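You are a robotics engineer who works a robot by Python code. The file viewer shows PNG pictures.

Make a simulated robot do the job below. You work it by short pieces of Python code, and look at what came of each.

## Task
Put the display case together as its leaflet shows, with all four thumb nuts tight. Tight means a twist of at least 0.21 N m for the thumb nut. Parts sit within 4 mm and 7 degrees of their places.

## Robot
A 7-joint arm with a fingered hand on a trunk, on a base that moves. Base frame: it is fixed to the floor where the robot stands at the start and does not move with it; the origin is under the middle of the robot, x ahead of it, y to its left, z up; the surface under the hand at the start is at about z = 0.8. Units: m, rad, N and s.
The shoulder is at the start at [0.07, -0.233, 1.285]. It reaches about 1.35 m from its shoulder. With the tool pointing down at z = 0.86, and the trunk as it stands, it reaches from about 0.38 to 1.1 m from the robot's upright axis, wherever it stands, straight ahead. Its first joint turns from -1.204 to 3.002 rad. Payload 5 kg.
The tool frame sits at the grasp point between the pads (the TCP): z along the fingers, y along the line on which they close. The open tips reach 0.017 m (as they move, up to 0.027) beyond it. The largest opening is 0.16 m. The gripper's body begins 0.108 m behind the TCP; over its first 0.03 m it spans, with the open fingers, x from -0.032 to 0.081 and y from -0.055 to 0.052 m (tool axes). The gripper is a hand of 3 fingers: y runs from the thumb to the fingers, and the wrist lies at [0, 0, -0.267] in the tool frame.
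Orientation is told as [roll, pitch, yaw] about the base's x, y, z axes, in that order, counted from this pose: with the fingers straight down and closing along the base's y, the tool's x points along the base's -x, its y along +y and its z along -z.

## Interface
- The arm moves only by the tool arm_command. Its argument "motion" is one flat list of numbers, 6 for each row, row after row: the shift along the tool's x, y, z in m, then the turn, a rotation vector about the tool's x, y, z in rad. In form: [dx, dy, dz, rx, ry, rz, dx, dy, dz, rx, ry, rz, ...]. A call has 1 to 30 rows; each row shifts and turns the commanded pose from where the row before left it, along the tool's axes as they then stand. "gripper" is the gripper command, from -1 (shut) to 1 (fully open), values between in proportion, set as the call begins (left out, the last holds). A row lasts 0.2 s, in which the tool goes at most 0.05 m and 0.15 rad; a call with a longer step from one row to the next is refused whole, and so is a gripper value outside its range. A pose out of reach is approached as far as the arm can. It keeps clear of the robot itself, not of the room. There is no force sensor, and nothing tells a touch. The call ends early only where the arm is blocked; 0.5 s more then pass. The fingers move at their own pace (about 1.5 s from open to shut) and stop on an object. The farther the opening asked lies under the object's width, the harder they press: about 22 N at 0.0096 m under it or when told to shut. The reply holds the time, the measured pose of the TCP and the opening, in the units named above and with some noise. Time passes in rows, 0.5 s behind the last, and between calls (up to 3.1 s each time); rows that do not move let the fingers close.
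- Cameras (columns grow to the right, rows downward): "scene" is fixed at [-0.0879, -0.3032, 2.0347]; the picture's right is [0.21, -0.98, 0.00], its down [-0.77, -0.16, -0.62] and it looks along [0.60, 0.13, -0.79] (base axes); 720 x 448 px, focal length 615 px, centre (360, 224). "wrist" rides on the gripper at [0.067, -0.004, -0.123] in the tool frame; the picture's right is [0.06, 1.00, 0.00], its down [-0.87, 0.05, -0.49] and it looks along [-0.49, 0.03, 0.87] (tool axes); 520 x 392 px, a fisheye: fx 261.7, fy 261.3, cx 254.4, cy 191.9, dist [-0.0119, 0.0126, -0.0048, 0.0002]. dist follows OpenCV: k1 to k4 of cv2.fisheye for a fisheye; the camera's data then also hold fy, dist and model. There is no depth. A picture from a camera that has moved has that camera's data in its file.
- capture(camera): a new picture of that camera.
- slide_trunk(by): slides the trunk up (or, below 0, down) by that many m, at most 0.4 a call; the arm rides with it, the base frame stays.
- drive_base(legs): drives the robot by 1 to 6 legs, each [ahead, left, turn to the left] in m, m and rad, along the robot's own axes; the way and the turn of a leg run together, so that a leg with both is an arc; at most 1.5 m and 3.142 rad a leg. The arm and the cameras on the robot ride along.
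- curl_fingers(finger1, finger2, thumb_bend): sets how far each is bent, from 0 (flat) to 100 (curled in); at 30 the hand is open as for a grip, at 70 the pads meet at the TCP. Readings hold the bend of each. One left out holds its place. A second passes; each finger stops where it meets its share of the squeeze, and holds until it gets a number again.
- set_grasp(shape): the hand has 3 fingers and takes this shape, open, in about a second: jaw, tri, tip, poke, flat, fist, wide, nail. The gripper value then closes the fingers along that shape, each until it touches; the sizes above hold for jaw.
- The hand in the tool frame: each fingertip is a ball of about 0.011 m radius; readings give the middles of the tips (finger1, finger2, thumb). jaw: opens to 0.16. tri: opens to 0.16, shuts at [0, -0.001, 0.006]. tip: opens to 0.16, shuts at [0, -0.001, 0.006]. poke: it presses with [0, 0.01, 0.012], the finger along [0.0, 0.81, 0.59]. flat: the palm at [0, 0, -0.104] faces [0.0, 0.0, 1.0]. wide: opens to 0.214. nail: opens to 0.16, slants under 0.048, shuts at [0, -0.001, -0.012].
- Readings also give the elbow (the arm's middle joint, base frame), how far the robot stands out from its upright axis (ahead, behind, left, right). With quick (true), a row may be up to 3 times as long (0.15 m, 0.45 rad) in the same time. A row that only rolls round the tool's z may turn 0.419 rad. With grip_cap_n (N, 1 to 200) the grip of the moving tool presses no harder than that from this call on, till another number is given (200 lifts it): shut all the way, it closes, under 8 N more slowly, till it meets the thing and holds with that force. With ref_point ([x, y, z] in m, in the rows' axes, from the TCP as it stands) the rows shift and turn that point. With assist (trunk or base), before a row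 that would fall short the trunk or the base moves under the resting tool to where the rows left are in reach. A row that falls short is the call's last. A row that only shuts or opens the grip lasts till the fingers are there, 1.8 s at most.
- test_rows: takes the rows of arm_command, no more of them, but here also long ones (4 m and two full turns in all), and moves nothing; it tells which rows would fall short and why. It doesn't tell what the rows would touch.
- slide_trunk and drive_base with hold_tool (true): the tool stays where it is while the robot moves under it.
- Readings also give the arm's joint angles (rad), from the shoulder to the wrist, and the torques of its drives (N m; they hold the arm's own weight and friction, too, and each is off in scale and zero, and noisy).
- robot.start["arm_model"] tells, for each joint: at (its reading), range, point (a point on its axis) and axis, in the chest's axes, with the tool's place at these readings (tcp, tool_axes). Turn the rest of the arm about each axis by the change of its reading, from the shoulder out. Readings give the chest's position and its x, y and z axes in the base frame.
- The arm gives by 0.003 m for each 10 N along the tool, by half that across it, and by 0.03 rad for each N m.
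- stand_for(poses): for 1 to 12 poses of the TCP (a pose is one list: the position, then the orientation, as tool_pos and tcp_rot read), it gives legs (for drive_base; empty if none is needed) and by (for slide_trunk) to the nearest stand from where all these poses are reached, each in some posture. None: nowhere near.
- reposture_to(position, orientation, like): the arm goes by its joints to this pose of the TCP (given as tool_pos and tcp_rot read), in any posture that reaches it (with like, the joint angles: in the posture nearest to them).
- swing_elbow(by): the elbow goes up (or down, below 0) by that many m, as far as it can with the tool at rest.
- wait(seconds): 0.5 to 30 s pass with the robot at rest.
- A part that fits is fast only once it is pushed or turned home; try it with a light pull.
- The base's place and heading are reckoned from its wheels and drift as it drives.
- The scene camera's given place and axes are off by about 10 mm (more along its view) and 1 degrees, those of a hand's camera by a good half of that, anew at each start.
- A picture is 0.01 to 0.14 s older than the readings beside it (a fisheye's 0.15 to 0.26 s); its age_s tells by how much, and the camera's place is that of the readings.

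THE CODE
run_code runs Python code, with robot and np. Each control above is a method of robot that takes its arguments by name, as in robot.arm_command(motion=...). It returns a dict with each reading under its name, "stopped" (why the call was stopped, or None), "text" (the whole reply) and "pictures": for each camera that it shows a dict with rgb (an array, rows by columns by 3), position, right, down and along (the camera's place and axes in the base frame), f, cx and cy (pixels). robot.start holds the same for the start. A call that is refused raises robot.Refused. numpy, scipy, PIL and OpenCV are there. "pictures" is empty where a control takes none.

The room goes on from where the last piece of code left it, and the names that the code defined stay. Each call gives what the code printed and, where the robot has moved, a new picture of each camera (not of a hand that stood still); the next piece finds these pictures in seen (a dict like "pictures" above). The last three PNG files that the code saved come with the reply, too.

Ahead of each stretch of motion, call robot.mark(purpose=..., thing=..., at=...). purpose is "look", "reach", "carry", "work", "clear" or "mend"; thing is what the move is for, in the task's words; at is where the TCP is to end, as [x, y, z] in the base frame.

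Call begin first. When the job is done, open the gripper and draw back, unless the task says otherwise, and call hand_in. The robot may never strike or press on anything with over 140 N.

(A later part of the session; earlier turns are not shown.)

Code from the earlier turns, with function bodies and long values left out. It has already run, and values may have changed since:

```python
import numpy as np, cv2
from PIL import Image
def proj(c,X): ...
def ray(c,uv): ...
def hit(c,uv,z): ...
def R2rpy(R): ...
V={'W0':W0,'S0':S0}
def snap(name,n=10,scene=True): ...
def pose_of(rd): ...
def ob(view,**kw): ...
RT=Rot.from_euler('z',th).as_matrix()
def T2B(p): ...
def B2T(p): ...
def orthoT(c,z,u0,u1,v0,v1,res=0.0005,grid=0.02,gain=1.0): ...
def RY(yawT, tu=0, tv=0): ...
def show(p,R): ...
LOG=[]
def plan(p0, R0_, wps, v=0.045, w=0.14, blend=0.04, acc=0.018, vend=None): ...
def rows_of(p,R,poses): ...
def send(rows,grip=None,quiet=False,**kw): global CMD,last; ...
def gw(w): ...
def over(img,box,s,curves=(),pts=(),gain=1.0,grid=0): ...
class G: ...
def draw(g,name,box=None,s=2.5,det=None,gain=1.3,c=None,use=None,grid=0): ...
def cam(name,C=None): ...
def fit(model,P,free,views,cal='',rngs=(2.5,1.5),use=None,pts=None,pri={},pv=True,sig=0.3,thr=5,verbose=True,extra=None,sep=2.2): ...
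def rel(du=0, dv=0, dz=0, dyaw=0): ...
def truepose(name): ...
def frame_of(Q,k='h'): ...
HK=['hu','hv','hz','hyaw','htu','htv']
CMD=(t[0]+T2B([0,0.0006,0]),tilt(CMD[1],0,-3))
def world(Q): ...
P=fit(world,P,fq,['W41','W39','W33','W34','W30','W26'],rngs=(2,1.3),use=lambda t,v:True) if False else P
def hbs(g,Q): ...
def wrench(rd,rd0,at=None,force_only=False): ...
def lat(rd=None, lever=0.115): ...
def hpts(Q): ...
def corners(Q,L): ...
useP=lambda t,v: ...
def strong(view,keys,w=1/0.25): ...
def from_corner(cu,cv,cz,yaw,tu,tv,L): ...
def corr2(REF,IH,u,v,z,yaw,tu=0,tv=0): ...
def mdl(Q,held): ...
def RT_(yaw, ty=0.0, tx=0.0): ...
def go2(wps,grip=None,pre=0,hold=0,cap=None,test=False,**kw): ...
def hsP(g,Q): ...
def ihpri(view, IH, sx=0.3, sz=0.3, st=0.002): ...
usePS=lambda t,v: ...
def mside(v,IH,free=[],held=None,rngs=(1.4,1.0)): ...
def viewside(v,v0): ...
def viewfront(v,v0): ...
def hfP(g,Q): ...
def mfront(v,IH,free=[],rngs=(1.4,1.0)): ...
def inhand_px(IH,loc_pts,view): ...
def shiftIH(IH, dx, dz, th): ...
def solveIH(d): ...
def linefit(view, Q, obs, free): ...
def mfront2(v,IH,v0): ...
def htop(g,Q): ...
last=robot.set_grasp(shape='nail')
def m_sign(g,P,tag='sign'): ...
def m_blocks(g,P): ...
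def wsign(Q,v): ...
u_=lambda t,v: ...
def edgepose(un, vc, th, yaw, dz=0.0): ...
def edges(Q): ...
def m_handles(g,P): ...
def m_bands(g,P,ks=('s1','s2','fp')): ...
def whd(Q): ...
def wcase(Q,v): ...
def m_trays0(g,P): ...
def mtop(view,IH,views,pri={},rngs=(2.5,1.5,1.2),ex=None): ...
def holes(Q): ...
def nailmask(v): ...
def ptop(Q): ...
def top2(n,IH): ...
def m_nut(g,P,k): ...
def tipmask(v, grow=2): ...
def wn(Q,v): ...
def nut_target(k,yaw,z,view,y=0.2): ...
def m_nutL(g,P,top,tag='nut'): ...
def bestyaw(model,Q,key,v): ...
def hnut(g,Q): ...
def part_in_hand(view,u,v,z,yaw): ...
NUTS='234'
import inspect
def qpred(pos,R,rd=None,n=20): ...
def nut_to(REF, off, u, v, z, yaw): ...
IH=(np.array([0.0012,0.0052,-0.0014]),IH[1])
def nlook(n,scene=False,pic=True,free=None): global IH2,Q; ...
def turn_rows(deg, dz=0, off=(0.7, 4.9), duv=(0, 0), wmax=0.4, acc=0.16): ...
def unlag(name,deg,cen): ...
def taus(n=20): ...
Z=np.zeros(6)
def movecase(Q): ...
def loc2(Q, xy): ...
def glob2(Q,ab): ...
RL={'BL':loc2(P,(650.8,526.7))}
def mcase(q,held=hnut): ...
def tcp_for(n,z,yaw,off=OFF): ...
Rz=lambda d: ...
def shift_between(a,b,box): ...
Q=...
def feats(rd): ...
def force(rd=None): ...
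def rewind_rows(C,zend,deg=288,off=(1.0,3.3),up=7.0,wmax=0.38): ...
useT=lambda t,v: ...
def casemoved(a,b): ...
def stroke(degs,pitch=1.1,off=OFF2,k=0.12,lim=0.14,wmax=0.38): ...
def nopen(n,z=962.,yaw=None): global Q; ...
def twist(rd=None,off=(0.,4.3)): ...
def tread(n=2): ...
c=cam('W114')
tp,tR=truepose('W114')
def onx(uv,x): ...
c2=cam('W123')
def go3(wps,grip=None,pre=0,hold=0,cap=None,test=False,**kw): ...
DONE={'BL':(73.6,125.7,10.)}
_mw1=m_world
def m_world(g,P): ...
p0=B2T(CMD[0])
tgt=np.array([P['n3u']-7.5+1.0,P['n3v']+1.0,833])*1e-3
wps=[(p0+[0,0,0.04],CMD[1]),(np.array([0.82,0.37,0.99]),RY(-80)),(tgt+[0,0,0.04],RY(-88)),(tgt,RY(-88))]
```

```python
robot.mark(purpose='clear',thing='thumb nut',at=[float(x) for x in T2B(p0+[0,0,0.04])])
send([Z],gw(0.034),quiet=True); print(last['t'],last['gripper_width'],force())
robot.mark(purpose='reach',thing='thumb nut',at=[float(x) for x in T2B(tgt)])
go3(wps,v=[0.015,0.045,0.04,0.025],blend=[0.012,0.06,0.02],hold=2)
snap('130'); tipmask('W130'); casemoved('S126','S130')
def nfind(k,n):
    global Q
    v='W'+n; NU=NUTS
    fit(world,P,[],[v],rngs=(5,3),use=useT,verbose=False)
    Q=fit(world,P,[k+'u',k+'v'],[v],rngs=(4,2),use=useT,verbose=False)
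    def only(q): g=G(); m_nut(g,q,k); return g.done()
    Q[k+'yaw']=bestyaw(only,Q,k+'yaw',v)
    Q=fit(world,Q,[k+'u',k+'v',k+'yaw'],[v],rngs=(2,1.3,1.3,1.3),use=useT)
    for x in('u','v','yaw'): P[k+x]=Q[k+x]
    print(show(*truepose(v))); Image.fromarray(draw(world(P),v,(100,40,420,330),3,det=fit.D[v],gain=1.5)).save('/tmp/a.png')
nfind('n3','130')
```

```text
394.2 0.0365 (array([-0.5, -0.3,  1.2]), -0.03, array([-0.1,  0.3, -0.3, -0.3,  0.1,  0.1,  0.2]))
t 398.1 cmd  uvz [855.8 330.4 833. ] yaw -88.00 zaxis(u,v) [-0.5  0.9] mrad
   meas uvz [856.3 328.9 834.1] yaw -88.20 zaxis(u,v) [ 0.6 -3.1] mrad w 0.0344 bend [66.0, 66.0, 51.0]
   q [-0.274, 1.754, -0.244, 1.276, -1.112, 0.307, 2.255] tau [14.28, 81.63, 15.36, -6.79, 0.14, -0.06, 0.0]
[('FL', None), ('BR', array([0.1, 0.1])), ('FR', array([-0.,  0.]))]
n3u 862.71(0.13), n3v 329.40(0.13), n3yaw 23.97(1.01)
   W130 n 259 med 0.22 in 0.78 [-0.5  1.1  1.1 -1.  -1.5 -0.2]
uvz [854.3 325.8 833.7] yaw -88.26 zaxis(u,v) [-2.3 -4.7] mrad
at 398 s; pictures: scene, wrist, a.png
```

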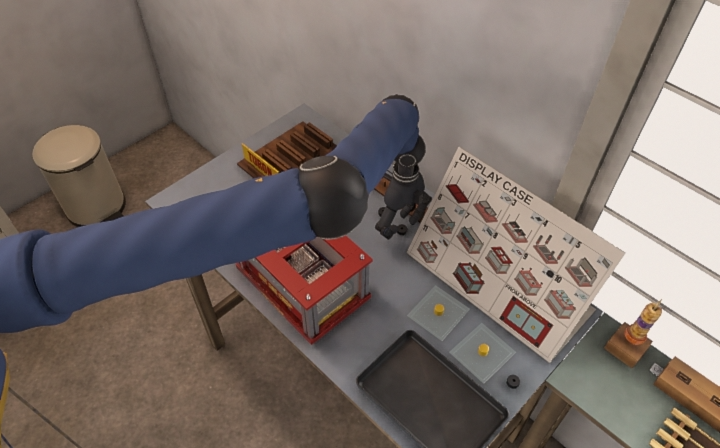

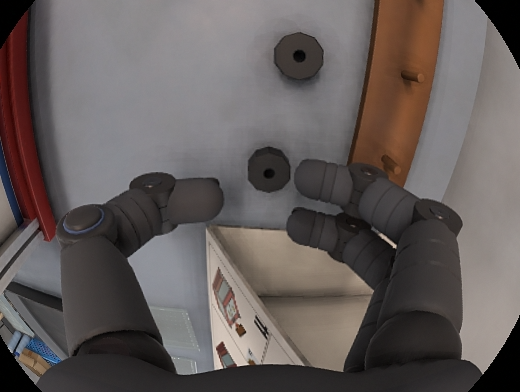

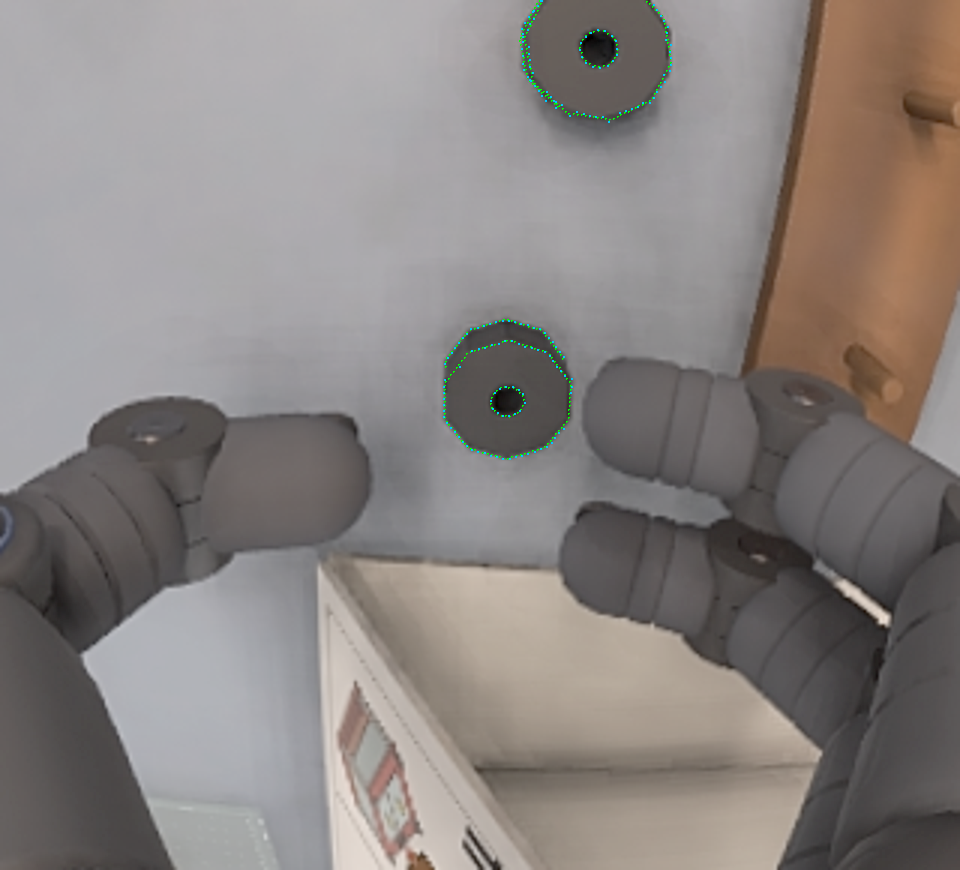

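```python
c=cam('W130'); print([(B2T(hit(c,np.array(uv,float),0.7997))*1e3).round(1) for uv in((348,160),(370,40))])
q,R=nut_to((CMD,truepose('W130')),np.array([0.6,7.0,0])*1e-3,P['n3u'],P['n3v'],799.2,-85)
print(show(T2B(q),R))
go2([(q+[0,0,0.012],R),(q,R)],v=[0.012,0.005],blend=0.004,hold=1); f=force(); print(f)
if f[0][2]<4:
    send([Z,Z,Z,Z],-1,grip_cap_n=14); print(force(),last['fingertips'])
    snap('131',scene=False); tipmask('W131')
    NUTS='24'
    def nheld(n,z0=None,yaw=None,ih=(0.9,5.2,-1.0),sz=0.5,pic=True):
        global Q,IH
        v='W'+n; fit(world,P,[],[v],rngs=(4,2),use=useT,verbose=False); tp,tR=truepose(v); p=tp+tR@np.array(ih)*1e-3; x=B2T(p)*1e3
        Q=dict(P); Q.update(zip(HK,(x[0],x[1],x[2] if z0 is None else z0,np.degrees(R2rpy(RT.T@tR)[2]) if yaw is None else yaw,0,0))); z=Q['hz']
        Q=fit(mcase,Q,['hu','hv'],[v],rngs=(5,3),use=useT,verbose=False)
        Q=fit(mcase,Q,['hu','hv','hz','hyaw'],[v],rngs=(2,1.3,1.3),use=useT,pri=dict(hz=(z,sz)))
        p,R=frame_of(Q); tp,tR=truepose(v); IH=(tR.T@(p-tp),tR.T@R)
        print('tool',show(tp,tR),'in hand',(IH[0]*1e3).round(2),'on frame',loc2(P,(Q['hu'],Q['hv'])).round(2),'hand-nut yaw %.1f'%((np.degrees(R2rpy(RT.T@tR)[2])-Q['hyaw']+18)%36-18))
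        if pic: Image.fromarray(draw(mcase(Q),v,(160,120,360,290),4.5,det=fit.D[v],gain=1.8)).save('/tmp/a.png')
    nheld('131',z0=799.7,sz=0.2)
```

```text
[array([919.2, 338.3, 799.7]), array([917.5, 422.7, 799.7])]
uvz [857.3 332.8 798.6] yaw -84.74 zaxis(u,v) [0.9 6.5] mrad
t 400.2 cmd  uvz [857.3 332.8 798.6] yaw -84.74 zaxis(u,v) [0.9 6.5] mrad
   meas uvz [858.8 332.1 800.8] yaw -84.93 zaxis(u,v) [3.9 7.3] mrad w 0.0344 bend [66.0, 66.0, 51.0]
   q [-0.424, 1.728, -0.129, 1.251, -1.065, 0.298, 2.204] tau [14.89, 77.91, 15.27, -7.43, 0.04, 0.04, 0.08]
(array([ 0.2,  0.2, -0.5]), 0.0, array([ 0.7, -0.2,  0.2,  1. , -0.1, -0.4, -0.1]))
t 402.1 cmd  uvz [857.3 332.8 798.6] yaw -84.74 zaxis(u,v) [0.9 6.5] mrad
   meas uvz [858.8 332.1 800.8] yaw -84.93 zaxis(u,v) [3.9 7.3] mrad w 0.016 bend [72.0, 71.0, 56.0]
   q [-0.424, 1.728, -0.129, 1.251, -1.065, 0.3, 2.204] tau [16.14, 76.7, 15.32, -6.49, -0.01, 0.01, 0.01]
(array([0.3, 0.1, 0. ]), -0.07, array([-0.5,  0.3, -0. , -0.2,  0.1,  0.1,  0.6])) [[0.0149, 0.0161, -0.012], [-0.0146, 0.0181, -0.0117], [0.0005, -0.0209, -0.0144]]
hu 858.91(0.13), hv 330.18(0.15), hz 799.82(0.18), hyaw -90.65(1.02)
   W131 n 216 med 0.29 in 0.72 [-2.2  0.4  1.5 -0.8 -2.3 -0.5]
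tool uvz [856.  329.3 799.9] yaw -85.19 zaxis(u,v) [1.5 4.3] mrad in hand [0.64 3.   0.1 ] on frame [280.74 -47.13] hand-nut yaw 5.5
at 402 s; pictures: scene, wrist, a.png
```

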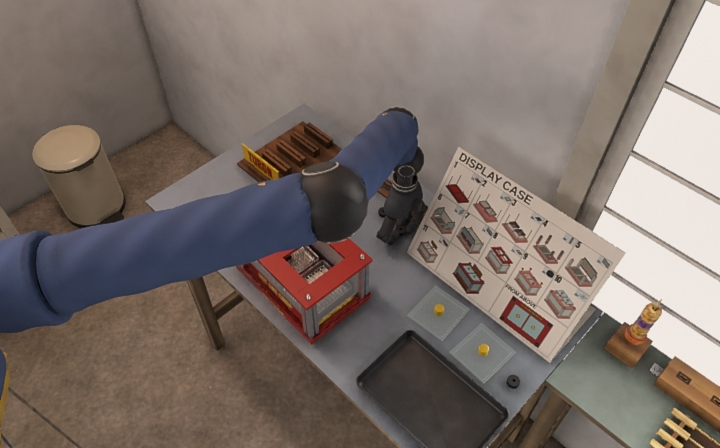

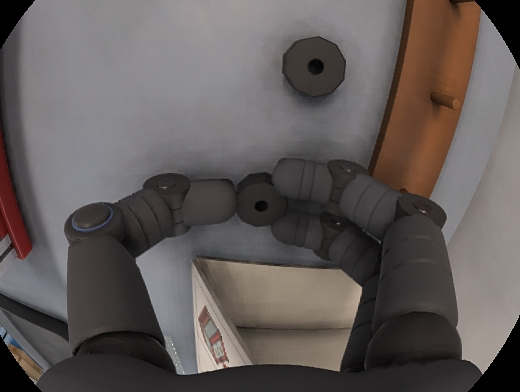

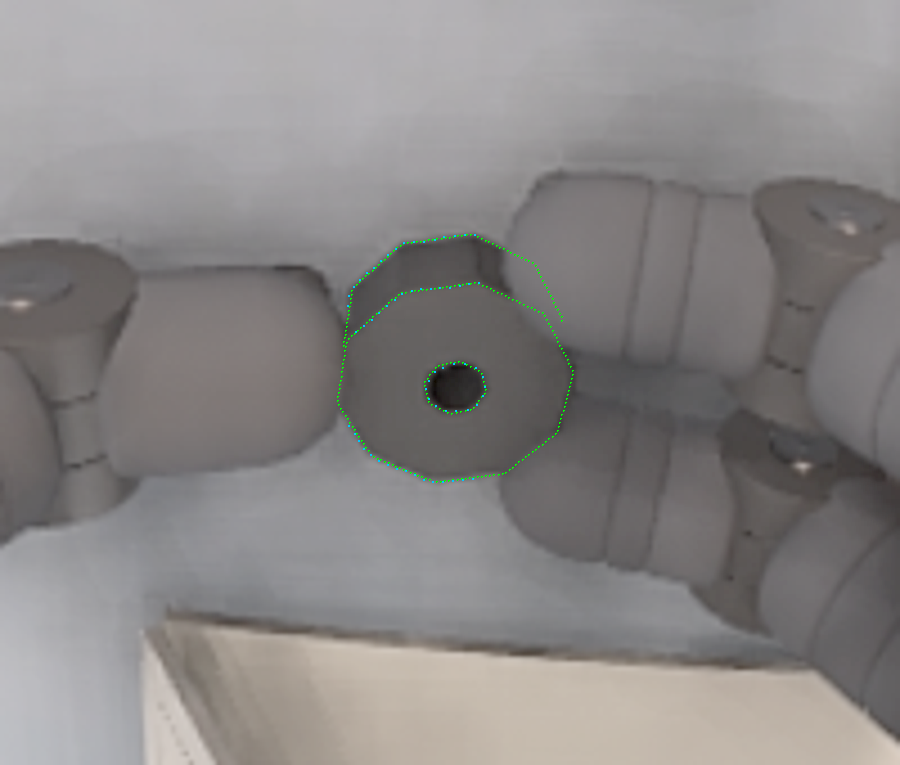

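```python
RL['BR']=np.array([74.2,-124.3]); RODN='BR'; r=glob2(P,RL['BR']); print(r)
def qchain(wps):
    rd=dict(last)
    for p,y in wps:
        rd['joint angles']=qpred(p,y if np.ndim(y) else RY(y),rd)
    return rd['joint angles']
p0=B2T(CMD[0]); ERR=np.array([1.2,2.0,1.0])*1e-3
for Y in (205,220,235):
    tgt=tcp_for(r,1002,Y,IH[0])+ERR
    wps=[(p0+[0,0,0.022],CMD[1]),(np.array([0.83,0.335,0.92]),RY(-70)),(np.array([0.77,0.32,1.015]),RY(0)),(np.array([0.70,0.285,1.025]),RY(110)),(tgt+[0,0,0.004],RY(Y-25)),(tgt,RY(Y))]
    print(Y,qchain(wps))
```

```text
[649.8027185  260.25902835]
205 [-0.34  2.54 -1.15  1.93  0.1   0.53 -2.25]
220 [-0.38  2.55 -1.17  1.93  0.16  0.53 -2.49]
235 [-0.42  2.57 -1.19  1.93  0.22  0.52 -2.73]
at 402 s; pictures: none, as the robot has not moved
```

```python
Y=218; tgt=tcp_for(r,1002,Y,IH[0])+ERR
wps=[(p0+[0,0,0.022],CMD[1]),(np.array([0.83,0.335,0.92]),RY(-70)),(np.array([0.77,0.32,1.015]),RY(0)),(np.array([0.70,0.285,1.025]),RY(110)),(tgt+[0,0,0.004],RY(Y-25)),(tgt,RY(Y))]
kw=dict(v=[0.008,0.04,0.045,0.045,0.045,0.02],w=0.28,blend=[0,0.05,0.04,0.04,0.003])
go3(wps,test=True,**kw)
robot.mark(purpose='carry',thing='thumb nut',at=[float(x) for x in T2B(tgt)])
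go3(wps,hold=2,**kw); print(last["joints allow a turn about the tool's z of"])
snap('132'); tipmask('W132'); nheld('132',ih=IH[0]*1e3,sz=0.3,pic=False)
def rodview(n,rn,ab=None):
    v='W'+n; c=cam(v); t=np.linspace(0,6.29,30); r=glob2(P,RL[rn] if ab is None else ab); cv_=[]
    for z,k in((960.1,0),(972,1)): cv_.append((proj(c,np.array([T2B(np.array([r[0]+2.9*np.cos(a),r[1]+2.9*np.sin(a),z])*1e-3) for a in t])),k))
    hh=glob2(P,np.sign(RL[rn])*[74.97,124.95]); cv_.append((proj(c,np.array([T2B(np.array([hh[0]+4.1*np.cos(a),hh[1]+4.1*np.sin(a),960.1])*1e-3) for a in t])),2))
    x,y=cv_[0][0].mean(0).round().astype(int); bx=(x-16,y-13,x+16,y+19); print('box',bx)
    Image.fromarray(np.hstack([over(V[v]['rgb'],bx,16,curves=cv_),over(V[v]['rgb'],bx,16)])).save('/tmp/a.png')
rodview('132','BR')
```

```text
26 {'quick': True} every row is in reach
fingertips at the last pose, as now bent (base frame): [[0.702, -0.153, 1.016], [0.672, -0.157, 1.016], [0.684, -0.117, 1.018]]
t 408.5 cmd  uvz [ 648.7  264.2 1003.1] yaw -142.00 zaxis(u,v) [0.4 0.9] mrad
   meas uvz [ 647.4  263.5 1004.1] yaw -142.28 zaxis(u,v) [-1.   1.1] mrad w 0.0143 bend [73.0, 72.0, 56.0]
   q [-0.113, 2.468, -1.087, 1.946, -0.218, 0.522, -2.597] tau [9.27, 62.31, 4.12, -11.65, -0.08, -0.1, 0.15]
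[5.934, -0.524]
hu 647.51(0.18), hv 260.70(0.18), hz 1004.30(0.25), hyaw -151.49(1.03)
   W132 n 860 med 0.17 in 0.87 [-1.1  2.7  1.4 -2.3 -0.7 -0.7]
tool uvz [ 644.5  261.8 1004. ] yaw -142.49 zaxis(u,v) [-4.3  1.1] mrad in hand [ 1.7   2.74 -0.32] on frame [  71.89 -123.94] hand-nut yaw 9.0
box (np.int64(245), np.int64(144), np.int64(277), np.int64(176))
at 409 s; pictures: scene, wrist, a.png
```

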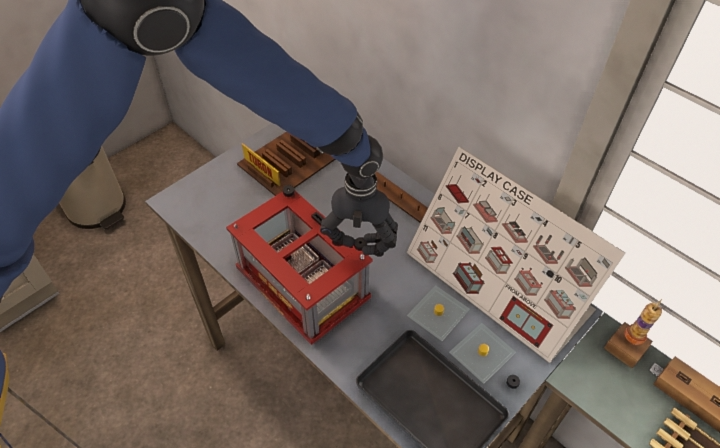

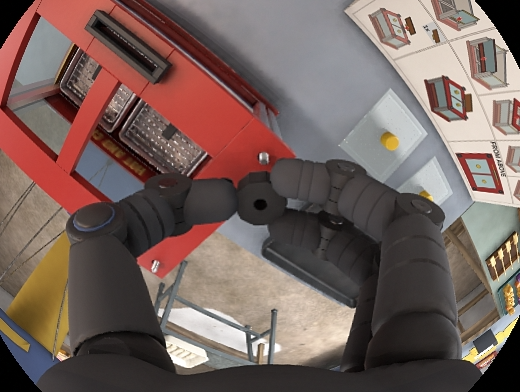

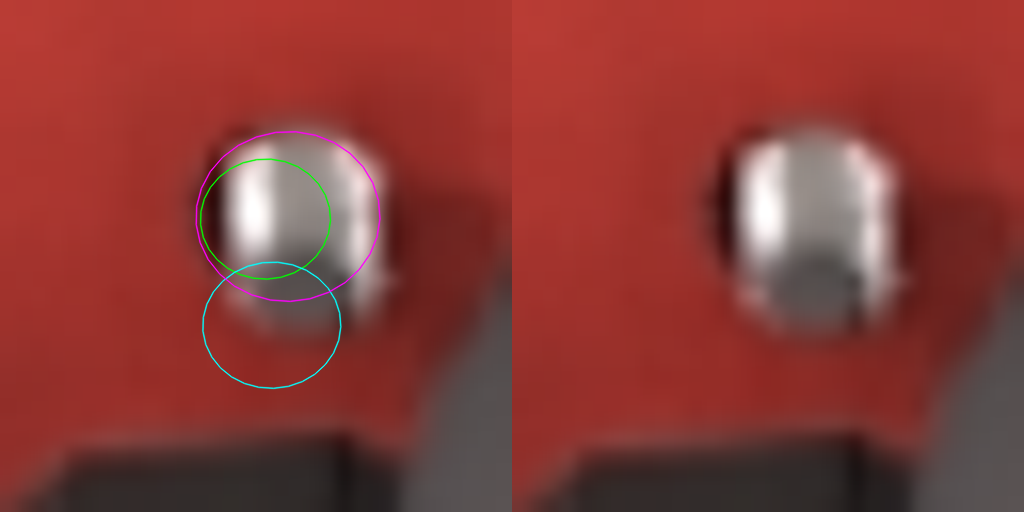

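```python
def zhit(n,bx,xy,z,s=16):
    uv=np.array(xy)/s+bx[:2]-0.5; return loc2(P,B2T(hit(cam('W'+n),uv,z*1e-3))[:2]*1e3).round(2)
bx=np.array((245,144,277,176)); print(zhit('132',bx,(303,292),972.2),zhit('132',bx,(305,196),960.1))
Image.fromarray(draw(mcase(Q),'W132',(0,0,420,330),2.4,det=fit.D['W132'],gain=1.3)).save('/tmp/a.png')
```

```text
[  76.26 -124.11] [  76.22 -124.78]
at 409 s; pictures: a.png
```

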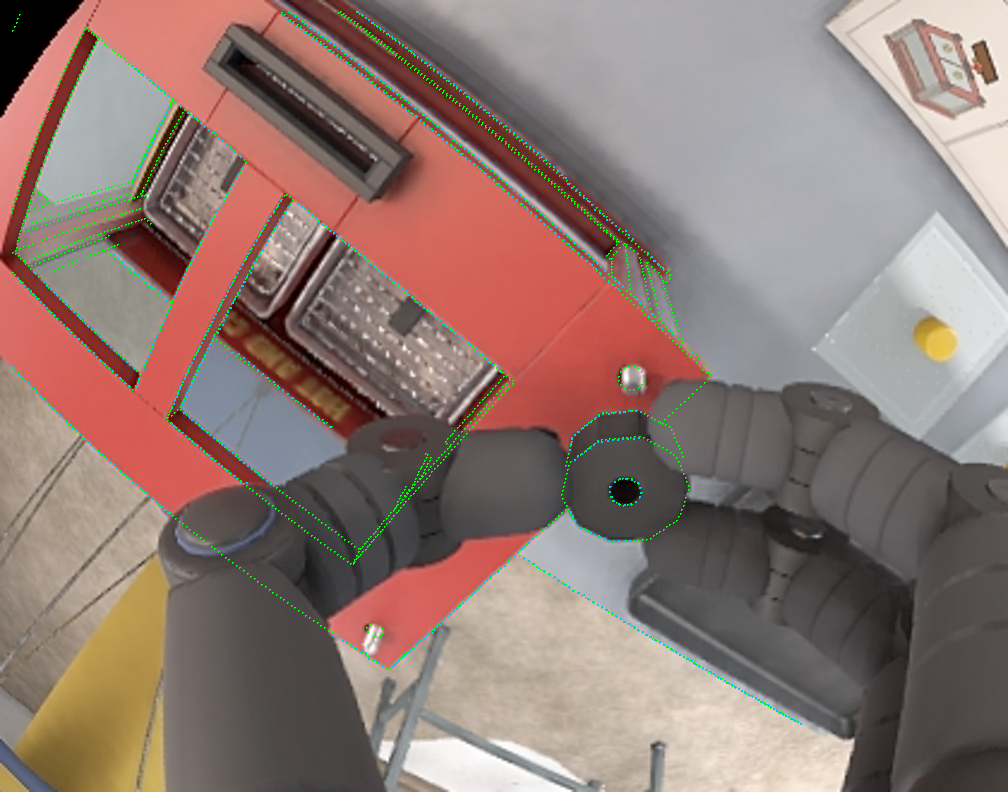

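```python
RL['BR']=np.array([76.25,-124.45]); RL['FL']=np.array([-76.3,124.1]); RL['FR']=np.array([-73.65,-126.05])
for v,Qi in(('W132',Q),):
    Q3=fit(mcase,Qi,['hu','hv','hz','hyaw','htu','htv'],[v],rngs=(1.5,1.3),use=useT)
    p,R=frame_of(Q3); tp,tR=truepose(v); print((tR.T@(p-tp)*1e3).round(2),(tR.T@R)[:,2].round(3))
Image.fromarray(np.hstack([over(V[k]['rgb'],(215,150,315,245),5,gain=2) for k in('W131','W132')])).save('/tmp/a.png'); print(last['fingertips'])
```

```text
hu 647.02(0.30), hv 260.39(0.22), hz 1003.11(0.48), hyaw -151.77(1.05), htu 1.47(7.21), htv -0.14(9.87)
   W132 n 867 med 0.15 in 0.87 [-1.   2.6  1.6 -2.5 -1.3 -1.2]
[1.15 2.71 0.65] [-0.004 -0.003 -1.   ]
[[0.0149, 0.0161, -0.012], [-0.0156, 0.0172, -0.0118], [0.0001, -0.0207, -0.0128]]
at 409 s; pictures: a.png
```

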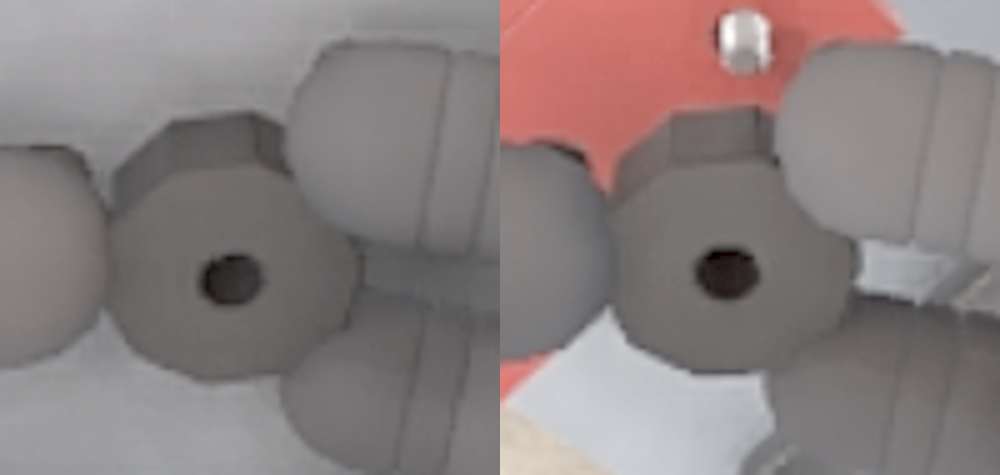

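```python
OI=np.array([0.9,2.7,1.0])*1e-3; r=glob2(P,RL[RODN])
q,R=nut_to((CMD,truepose('W132')),OI,*r,974.5,218); print(show(T2B(q),R))
go2([(q+[0,0,0.008],R),(q,R)],v=[0.012,0.005],blend=0.003,hold=2)
snap('133',scene=False); tipmask('W133'); nheld('133',ih=OI*1e3,sz=0.2,yaw=209); print(RL[RODN])
```

```text
uvz [653.7 264.  974.8] yaw -141.51 zaxis(u,v) [5.7 0.4] mrad
t 409.9 cmd  uvz [653.7 264.  974.8] yaw -141.51 zaxis(u,v) [5.7 0.4] mrad
   meas uvz [652.8 264.2 977.3] yaw -141.71 zaxis(u,v) [7.7 2.9] mrad w 0.0143 bend [73.0, 72.0, 56.0]
   q [-0.133, 2.426, -1.079, 1.939, -0.213, 0.476, -2.604] tau [10.38, 64.35, 3.38, -10.66, 0.25, -0.09, 0.11]
hu 652.83(0.15), hv 261.34(0.15), hz 974.46(0.18), hyaw 208.47(1.01)
   W133 n 802 med 0.22 in 0.77 [-1.5  0.2  2.  -0.9 -0.4  0.2]
tool uvz [650.6 263.  975.5] yaw -142.03 zaxis(u,v) [7.4 1.3] mrad in hand [0.75 2.64 1.09] on frame [  77.19 -123.12] hand-nut yaw 9.5
[  76.25 -124.45]
at 410 s; pictures: scene, wrist, a.png
```

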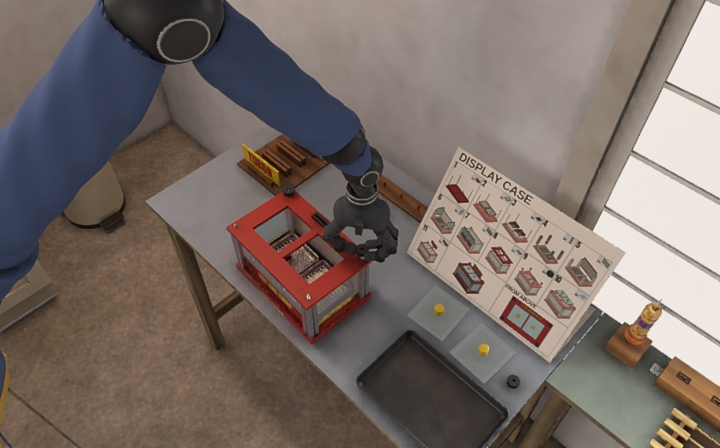

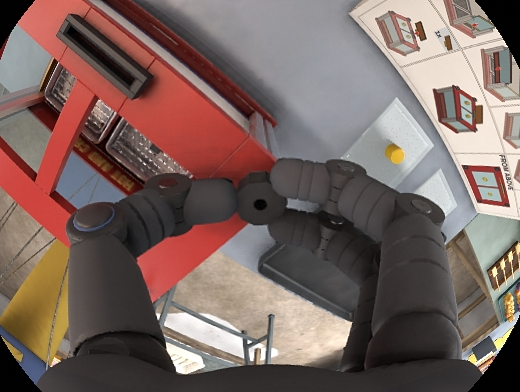

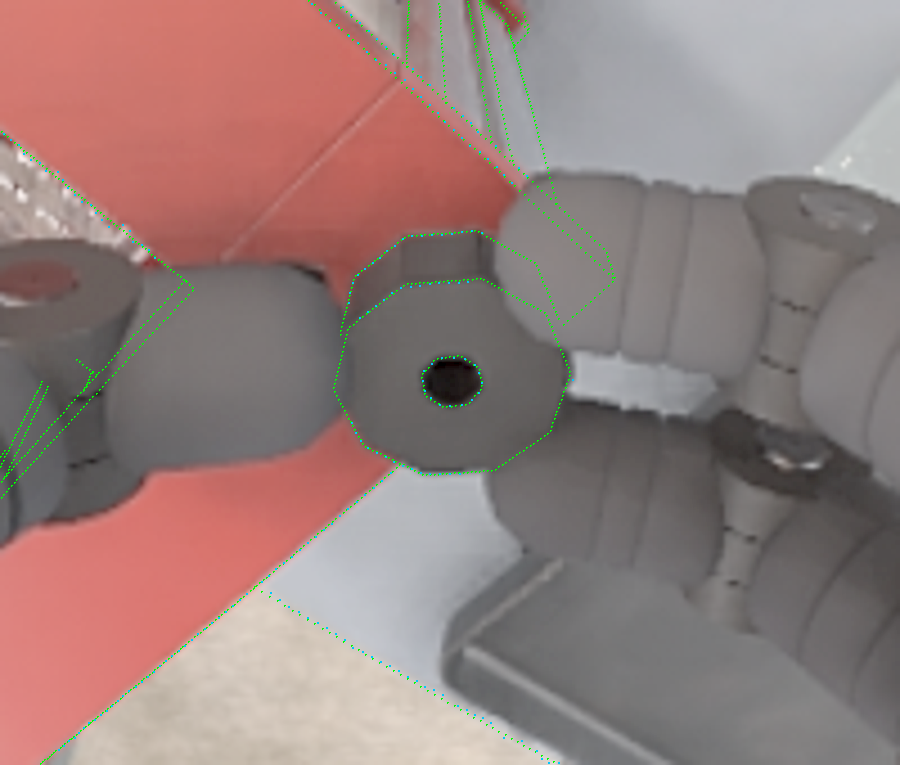

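```python
go2([rel(-1.0,-1.3,-0.5),rel(-1.0,-1.3,-11.0)],v=[0.002,0.003],blend=0,hold=2); print(force())
snap('134',scene=False); tipmask('W134'); nheld('134',ih=OI*1e3,sz=0.7,yaw=209)
```

```text
t 411.5 cmd  uvz [652.7 262.7 963.8] yaw -141.51 zaxis(u,v) [5.7 0.4] mrad
   meas uvz [651.9 262.2 965. ] yaw -141.71 zaxis(u,v) [7.7 2.9] mrad w 0.0144 bend [73.0, 72.0, 56.0]
   q [-0.138, 2.409, -1.08, 1.937, -0.211, 0.459, -2.606] tau [9.12, 65.64, 3.2, -10.99, -0.48, -0.82, 0.18]
(array([-1.8,  2.3,  1.7]), 0.1, array([-0. , -1.2, -0.8, -1.6,  0.2,  0.6, -1.1]))
hu 651.37(0.21), hv 260.11(0.19), hz 963.28(0.40), hyaw 209.56(1.14)
   W134 n 747 med 0.20 in 0.79 [-0.5  0.7  1.2 -1.2 -0.2  0.6]
tool uvz [649.2 261.3 963.9] yaw -141.98 zaxis(u,v) [5.5 0.2] mrad in hand [0.96 2.27 0.6 ] on frame [  75.77 -124.4 ] hand-nut yaw 8.5
at 412 s; pictures: scene, wrist, a.png
```

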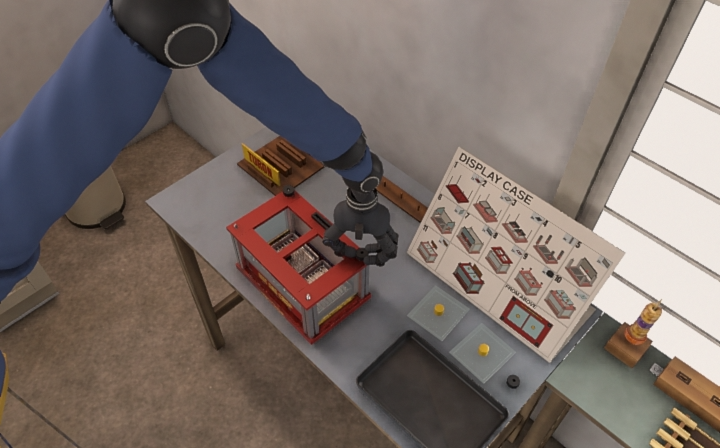

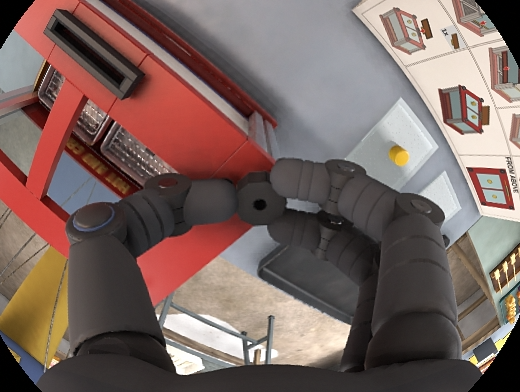

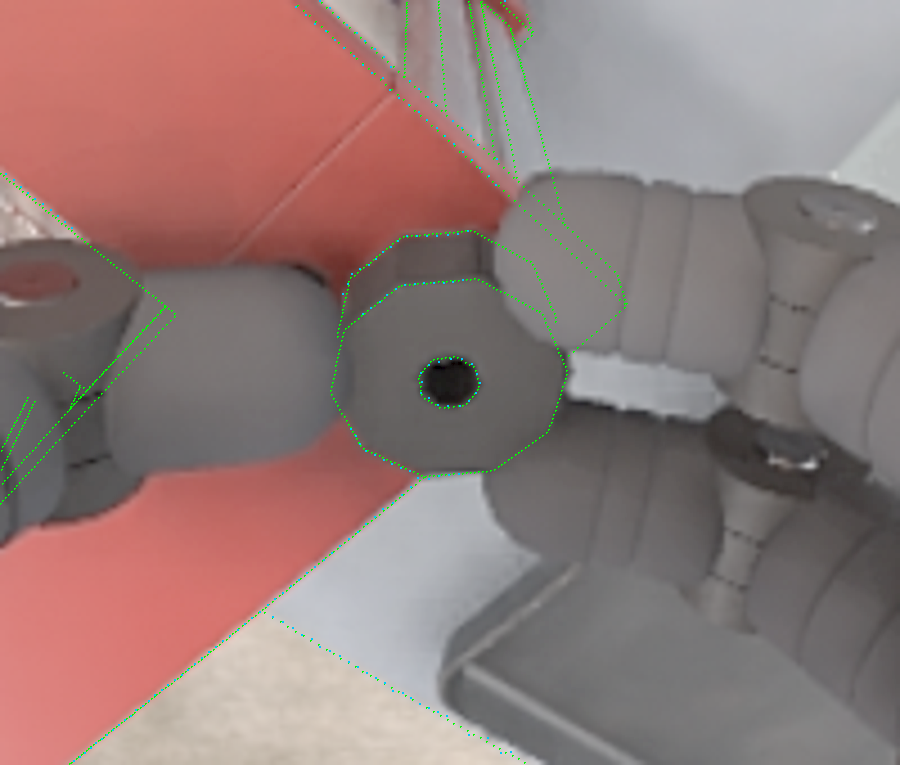

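```python
go2([rel(-0.4,0.5,-1.3)],v=0.002,hold=2); print(force())
snap('135',scene=False); tipmask('W135'); nheld('135',ih=OI*1e3,sz=0.7,yaw=209)
```

```text
t 412.2 cmd  uvz [652.3 263.2 962.5] yaw -141.51 zaxis(u,v) [5.7 0.4] mrad
   meas uvz [651.6 263.5 965.2] yaw -141.71 zaxis(u,v) [9.  1.4] mrad w 0.0147 bend [73.0, 72.0, 56.0]
   q [-0.14, 2.409, -1.08, 1.937, -0.211, 0.457, -2.606] tau [9.67, 61.52, 2.92, -9.99, 0.15, -0.15, 0.03]
(array([-0.4, -0.1,  3.9]), -0.05, array([-0.6,  0.2,  0.6,  0. , -0.1, -0. ,  0.4]))
hu 651.31(0.22), hv 260.06(0.20), hz 963.08(0.43), hyaw 209.46(1.25)
   W135 n 758 med 0.20 in 0.77 [-0.6  0.8  1.1 -1.1 -0.2  0.7]
tool uvz [649.  261.4 963.4] yaw -142.02 zaxis(u,v) [ 6.4 -0.1] mrad in hand [0.93 2.49 0.36] on frame [  75.72 -124.45] hand-nut yaw 8.5
at 412 s; pictures: scene, wrist, a.png
```

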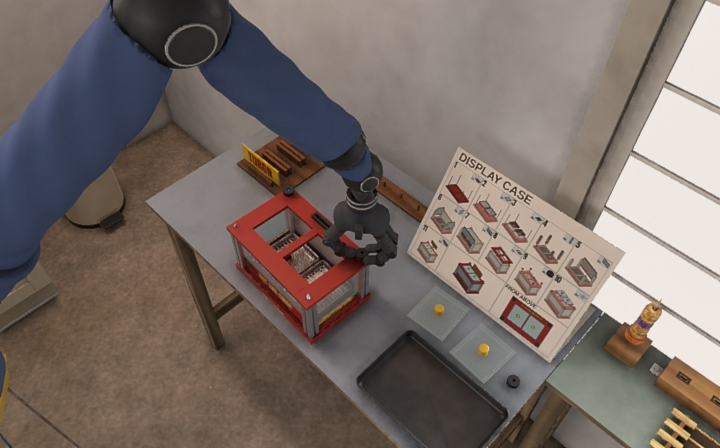

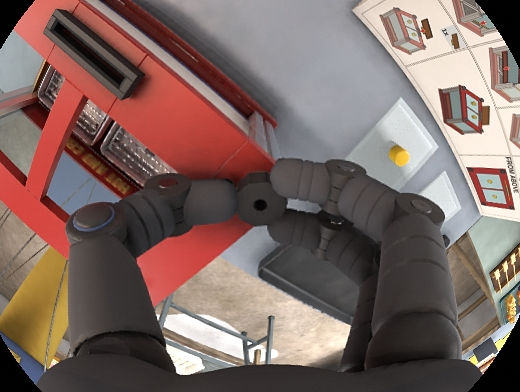

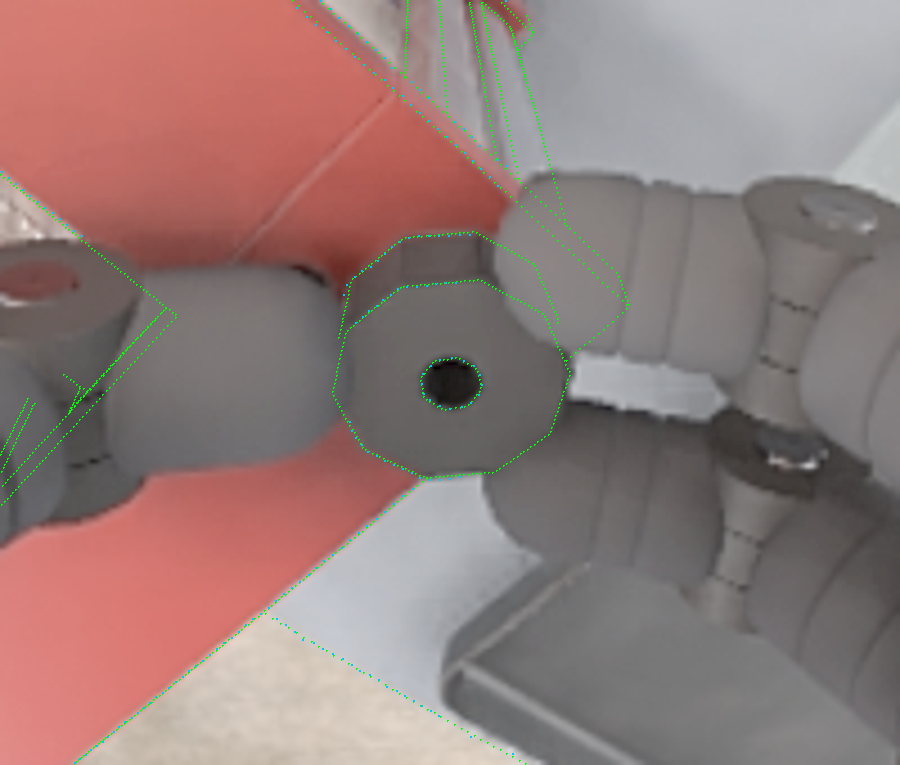

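```python
robot.mark(purpose='work',thing='thumb nut',at=[float(x) for x in CMD[0]])
C0=B2T(CMD[0]+CMD[1]@np.array([0.9,2.5,0])*1e-3)*1e3; print('centre in command terms',C0)
ok=stroke([162,162],pitch=0.8,off=(0.5,2.2))
print(last['joint angles'],last["joints allow a turn about the tool's z of"])
```

```text
centre in command terms [654.53147882 261.80687336 962.53838982]
t 414.6 uvz [656.1 261.  962.2] yaw 56.49 zaxis(u, F [-3.   1.3  1.3] twist -0.17 q7 0.014 w 0.0143 yaw lag -0.1
t 416.9 uvz [651.4 262.  961.8] yaw -105.51 zaxis( F [0.1 3.5 1.3] twist 0.0 q7 2.738 w 0.0142 yaw lag -0.3
[0.693, 2.1, -1.101, 1.89, -1.124, 0.26, 2.738] [0.349, -6.109]
at 417 s; pictures: scene, wrist
```

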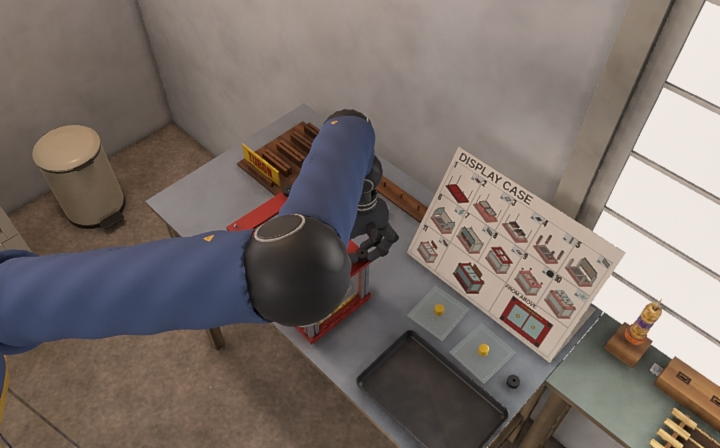

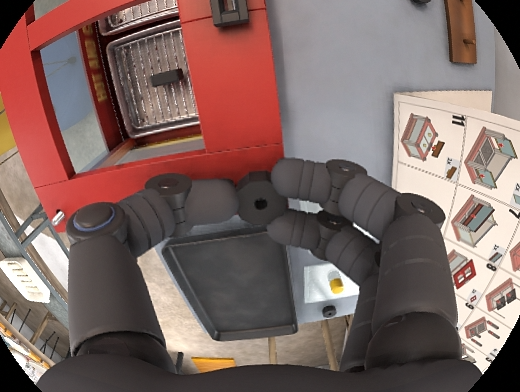

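```python
CC=np.array([654.5,261.8])
send([Z]+rewind_rows(CC,962.0,deg=324,off=(1.0,3.0))+[Z,Z],gw(0.040)); print(force(),last['fingertips'])
snap('136'); tipmask('W136'); nopen('136',z=962.6); casemoved('S130','S136'); casemoved('S120','S136')
```

```text
t 422.4 cmd  uvz [651.8 263.5 962. ] yaw -141.51 zaxis(u,v) [5.7 0.4] mrad
   meas uvz [651.2 262.3 965.2] yaw -141.71 zaxis(u,v) [ 9.3 -2.2] mrad w 0.0384 bend [64.0, 64.0, 50.0]
   q [-0.133, 2.407, -1.077, 1.939, -0.223, 0.456, -2.609] tau [10.79, 64.21, 3.11, -10.05, -0.01, -0.07, 0.09]
(array([0.2, 0.2, 0.4]), 0.01, array([-1.1, -0.2,  0.5, -0.7, -0.1,  0.2, -0.2])) [[0.0152, 0.0303, -0.012], [-0.0149, 0.0297, -0.0119], [0.0001, -0.0317, -0.0133]]
hu 651.93(0.16), hv 260.35(0.16), hz 963.49(0.31), hyaw 30.61(0.79)
   W136 n 862 med 0.19 in 0.82 [-1.8  0.7  1.7 -1.1 -0.8  1.1]
tool uvz [649.  261.8 962.9] yaw -141.92 zaxis(u,v) [ 5.6 -3. ] mrad in hand [ 1.42  3.01 -0.59] on frame [  76.32 -124.14] hand-nut yaw 7.5
[('FL', array([22.6,  9. ])), ('BR', array([-1.2,  6.7])), ('FR', array([0.3, 0.1]))]
[('FL', array([0. , 0.4])), ('BR', array([-1.1, 10.3])), ('FR', array([0.3, 0.3]))]
at 422 s; pictures: scene, wrist, a.png
```

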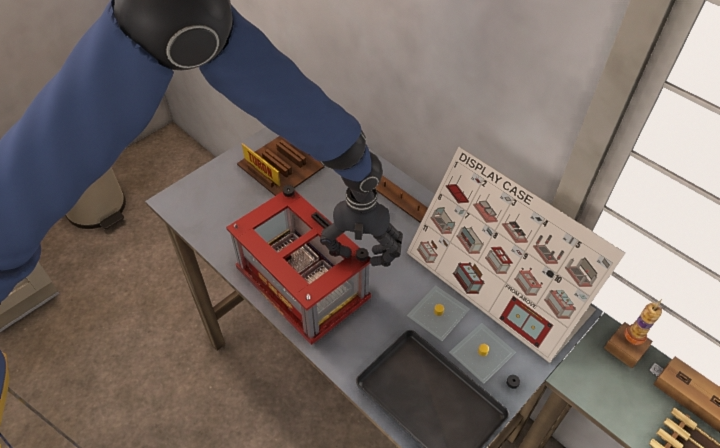

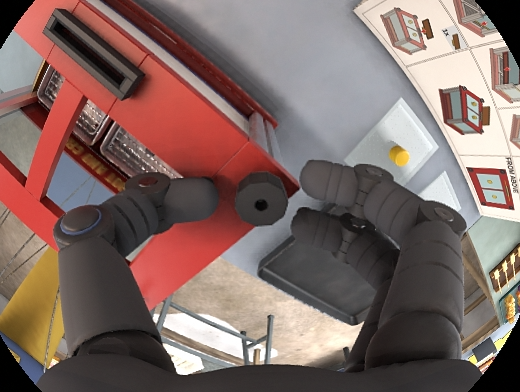

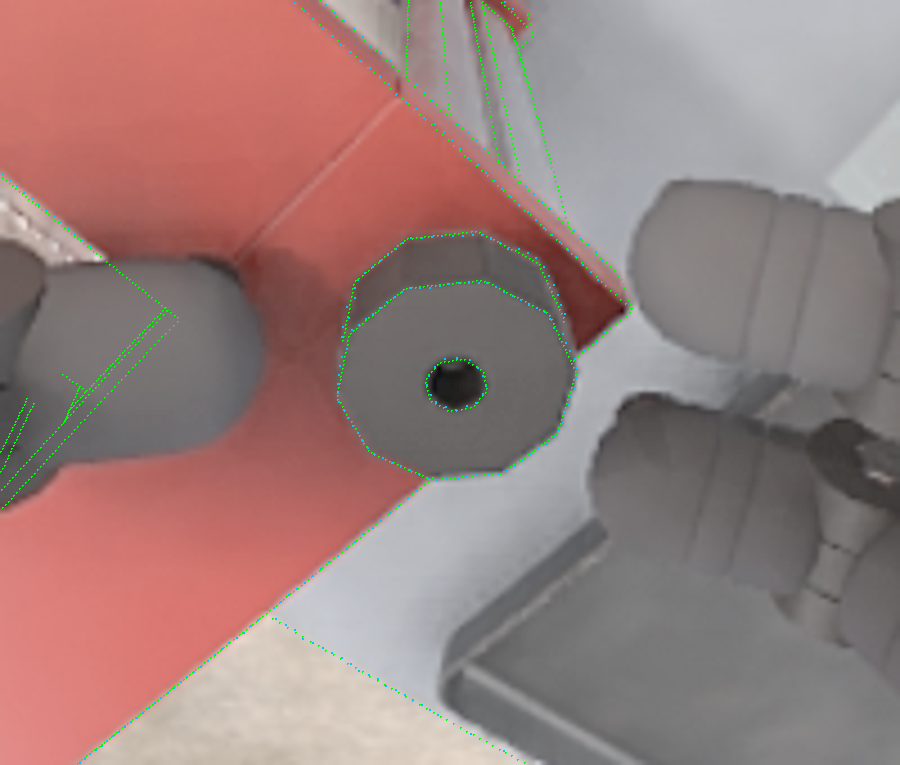

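```python
NV=137
def cycle(zcmd,zn,deg=324,back=324,off=(0.5,2.4),want=(1.1,3.0),cap=14):
    # close (with the small centring step), one stroke, open, wind back, look
    global NV
    ih=nopen.ih; d=np.array([ih[0]-want[0],ih[1]-want[1]])
    if np.abs(d).max()>3.5: print('nut is off',ih); return False
    rows=[np.array([d[0]*0.8e-3,d[1]*0.8e-3,0,0,0,0]),Z,Z]; send(rows,-1,grip_cap_n=cap,quiet=True); f=force()[0]
    if np.hypot(*f[:2])>8: print('side load',f); return False
    if not stroke([deg],pitch=0.8,off=off): return False
    send([Z]+rewind_rows(CC,zcmd,deg=back,off=(1.0,3.0))+[Z,Z],gw(0.040),quiet=True); f=force()[0]
    n=str(NV); NV+=1; snap(n); tipmask('W'+n); nopen(n,z=zn); print('F open',f)
    return np.linalg.norm(f)<4
for zc,zn in((961.6,962.7),(961.4,962.0)):
    ok=cycle(zc,zn)
    if not ok: break
casemoved('S136','S%d'%(NV-1))
```

```text
t 428.4 uvz [651.5 262.3 961.3] yaw -105.51 zaxis( F [-2.  -1.6 -4.1] twist 0.0 q7 2.738 w 0.0147 yaw lag -0.1
hu 652.02(0.16), hv 260.48(0.17), hz 962.88(0.32), hyaw 29.40(0.81)
   W137 n 878 med 0.20 in 0.77 [-0.2  0.1  0.4 -0.9  0.2  1.7]
tool uvz [649.3 262.2 963.6] yaw -142.04 zaxis(u,v) [ 5.4 -1. ] mrad in hand [1.1  3.04 0.75] on frame [  76.4 -124. ] hand-nut yaw 8.6
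F open [ 0.  -0.3  0.4]
t 441.1 uvz [651.3 262.1 960.9] yaw -105.51 zaxis( F [-2.5 -2.3 -6.8] twist -0.06 q7 2.735 w 0.0155 yaw lag -0.0
hu 651.90(0.16), hv 260.41(0.16), hz 961.85(0.33), hyaw 28.62(0.86)
   W138 n 844 med 0.17 in 0.82 [-0.6  0.   0.6 -0.9 -0.2  1.4]
tool uvz [648.6 262.5 965. ] yaw -142.05 zaxis(u,v) [ 2.9 -0.2] mrad in hand [1.3  3.71 3.13] on frame [  76.29 -124.08] hand-nut yaw 9.3
F open [-0.2  0.2 -1. ]
[('FL', array([-0., -0.])), ('BR', array([-0.1,  1.5])), ('FR', array([-0., -0.]))]
at 447 s; pictures: scene, wrist, a.png
```

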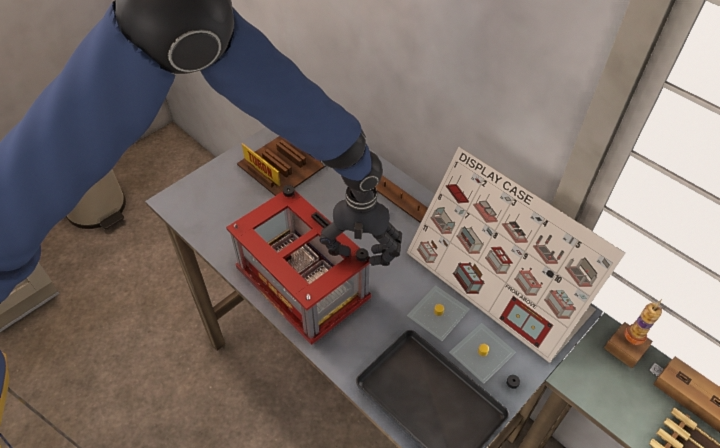

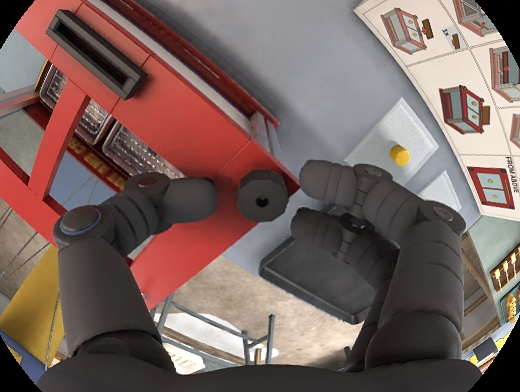

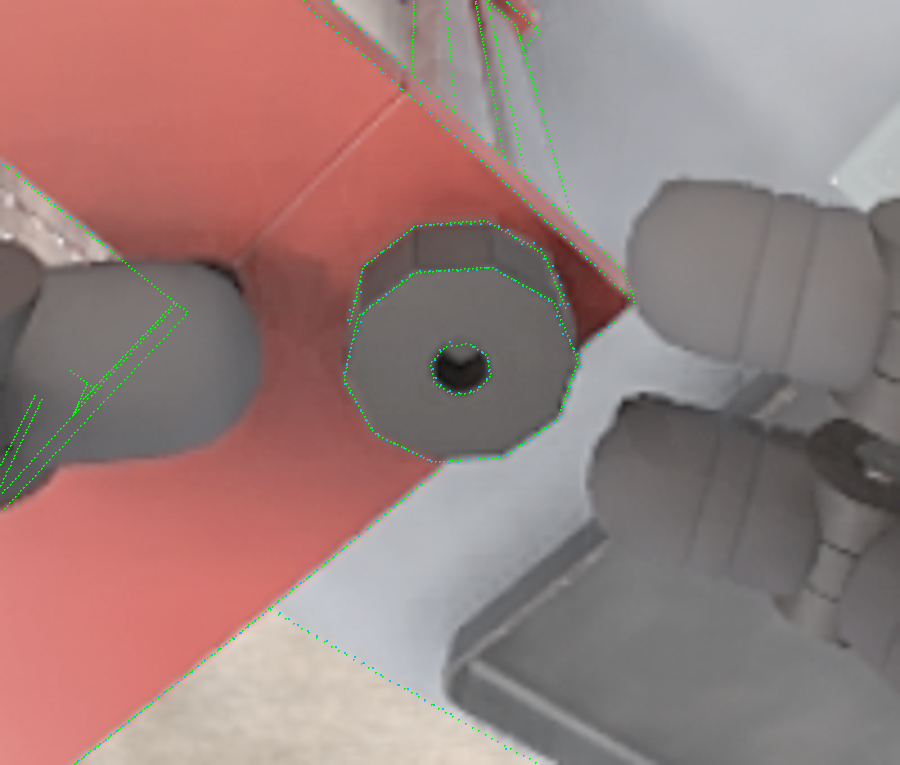

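```python
for L in LOG[-12:]:
    p,R=pose_of(L['rd']); print(L['rd']['t'],(B2T(L['cmd'][0])*1e3).round(1),((B2T(p)-B2T(L['cmd'][0]))*1e3).round(1),L['rd']['chest position'],L['rd']['joint angles'][:3])
```

```text
409.9 [653.7 264.  974.8] [-0.8  0.2  2.5] [0.1086, 0.5685, 1.2839] [-0.133, 2.426, -1.079]
411.5 [652.7 262.7 963.8] [-0.8 -0.5  1.2] [0.1084, 0.569, 1.284] [-0.138, 2.409, -1.08]
412.2 [652.3 263.2 962.5] [-0.7  0.3  2.7] [0.1082, 0.5689, 1.284] [-0.14, 2.409, -1.08]
414.6 [656.1 261.  962.2] [-1.2  0.   3.2] [0.1078, 0.5689, 1.2848] [0.304, 2.224, -1.037]
416.9 [651.4 262.  961.8] [-0.5 -0.3  1.8] [0.1075, 0.5685, 1.2849] [0.693, 2.1, -1.101]
422.4 [651.8 263.5 962. ] [-0.6 -1.2  3.2] [0.1097, 0.5687, 1.284] [-0.133, 2.407, -1.077]
424.1 [652.  263.7 962. ] [-0.8 -1.4  3.1] [0.1097, 0.5685, 1.284] [-0.133, 2.407, -1.077]
428.4 [651.5 262.3 961.3] [-0.  -1.1  2.5] [0.108, 0.5691, 1.2839] [0.688, 2.101, -1.098]
434.8 [651.8 263.5 961.6] [-0.4 -1.   1.9] [0.1094, 0.5698, 1.2835] [-0.124, 2.403, -1.075]
436.8 [651.9 263.5 961.6] [-2.3 -0.6  2.5] [0.1095, 0.5694, 1.2835] [-0.124, 2.403, -1.075]
441.1 [651.3 262.1 960.9] [-0.8 -0.   3.2] [0.1071, 0.5674, 1.2848] [0.698, 2.096, -1.101]
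447.3 [651.8 263.5 961.4] [-1.3  0.5  4.8] [0.1092, 0.5693, 1.285] [-0.12, 2.402, -1.072]
at 447 s; pictures: none, as the robot has not moved
```

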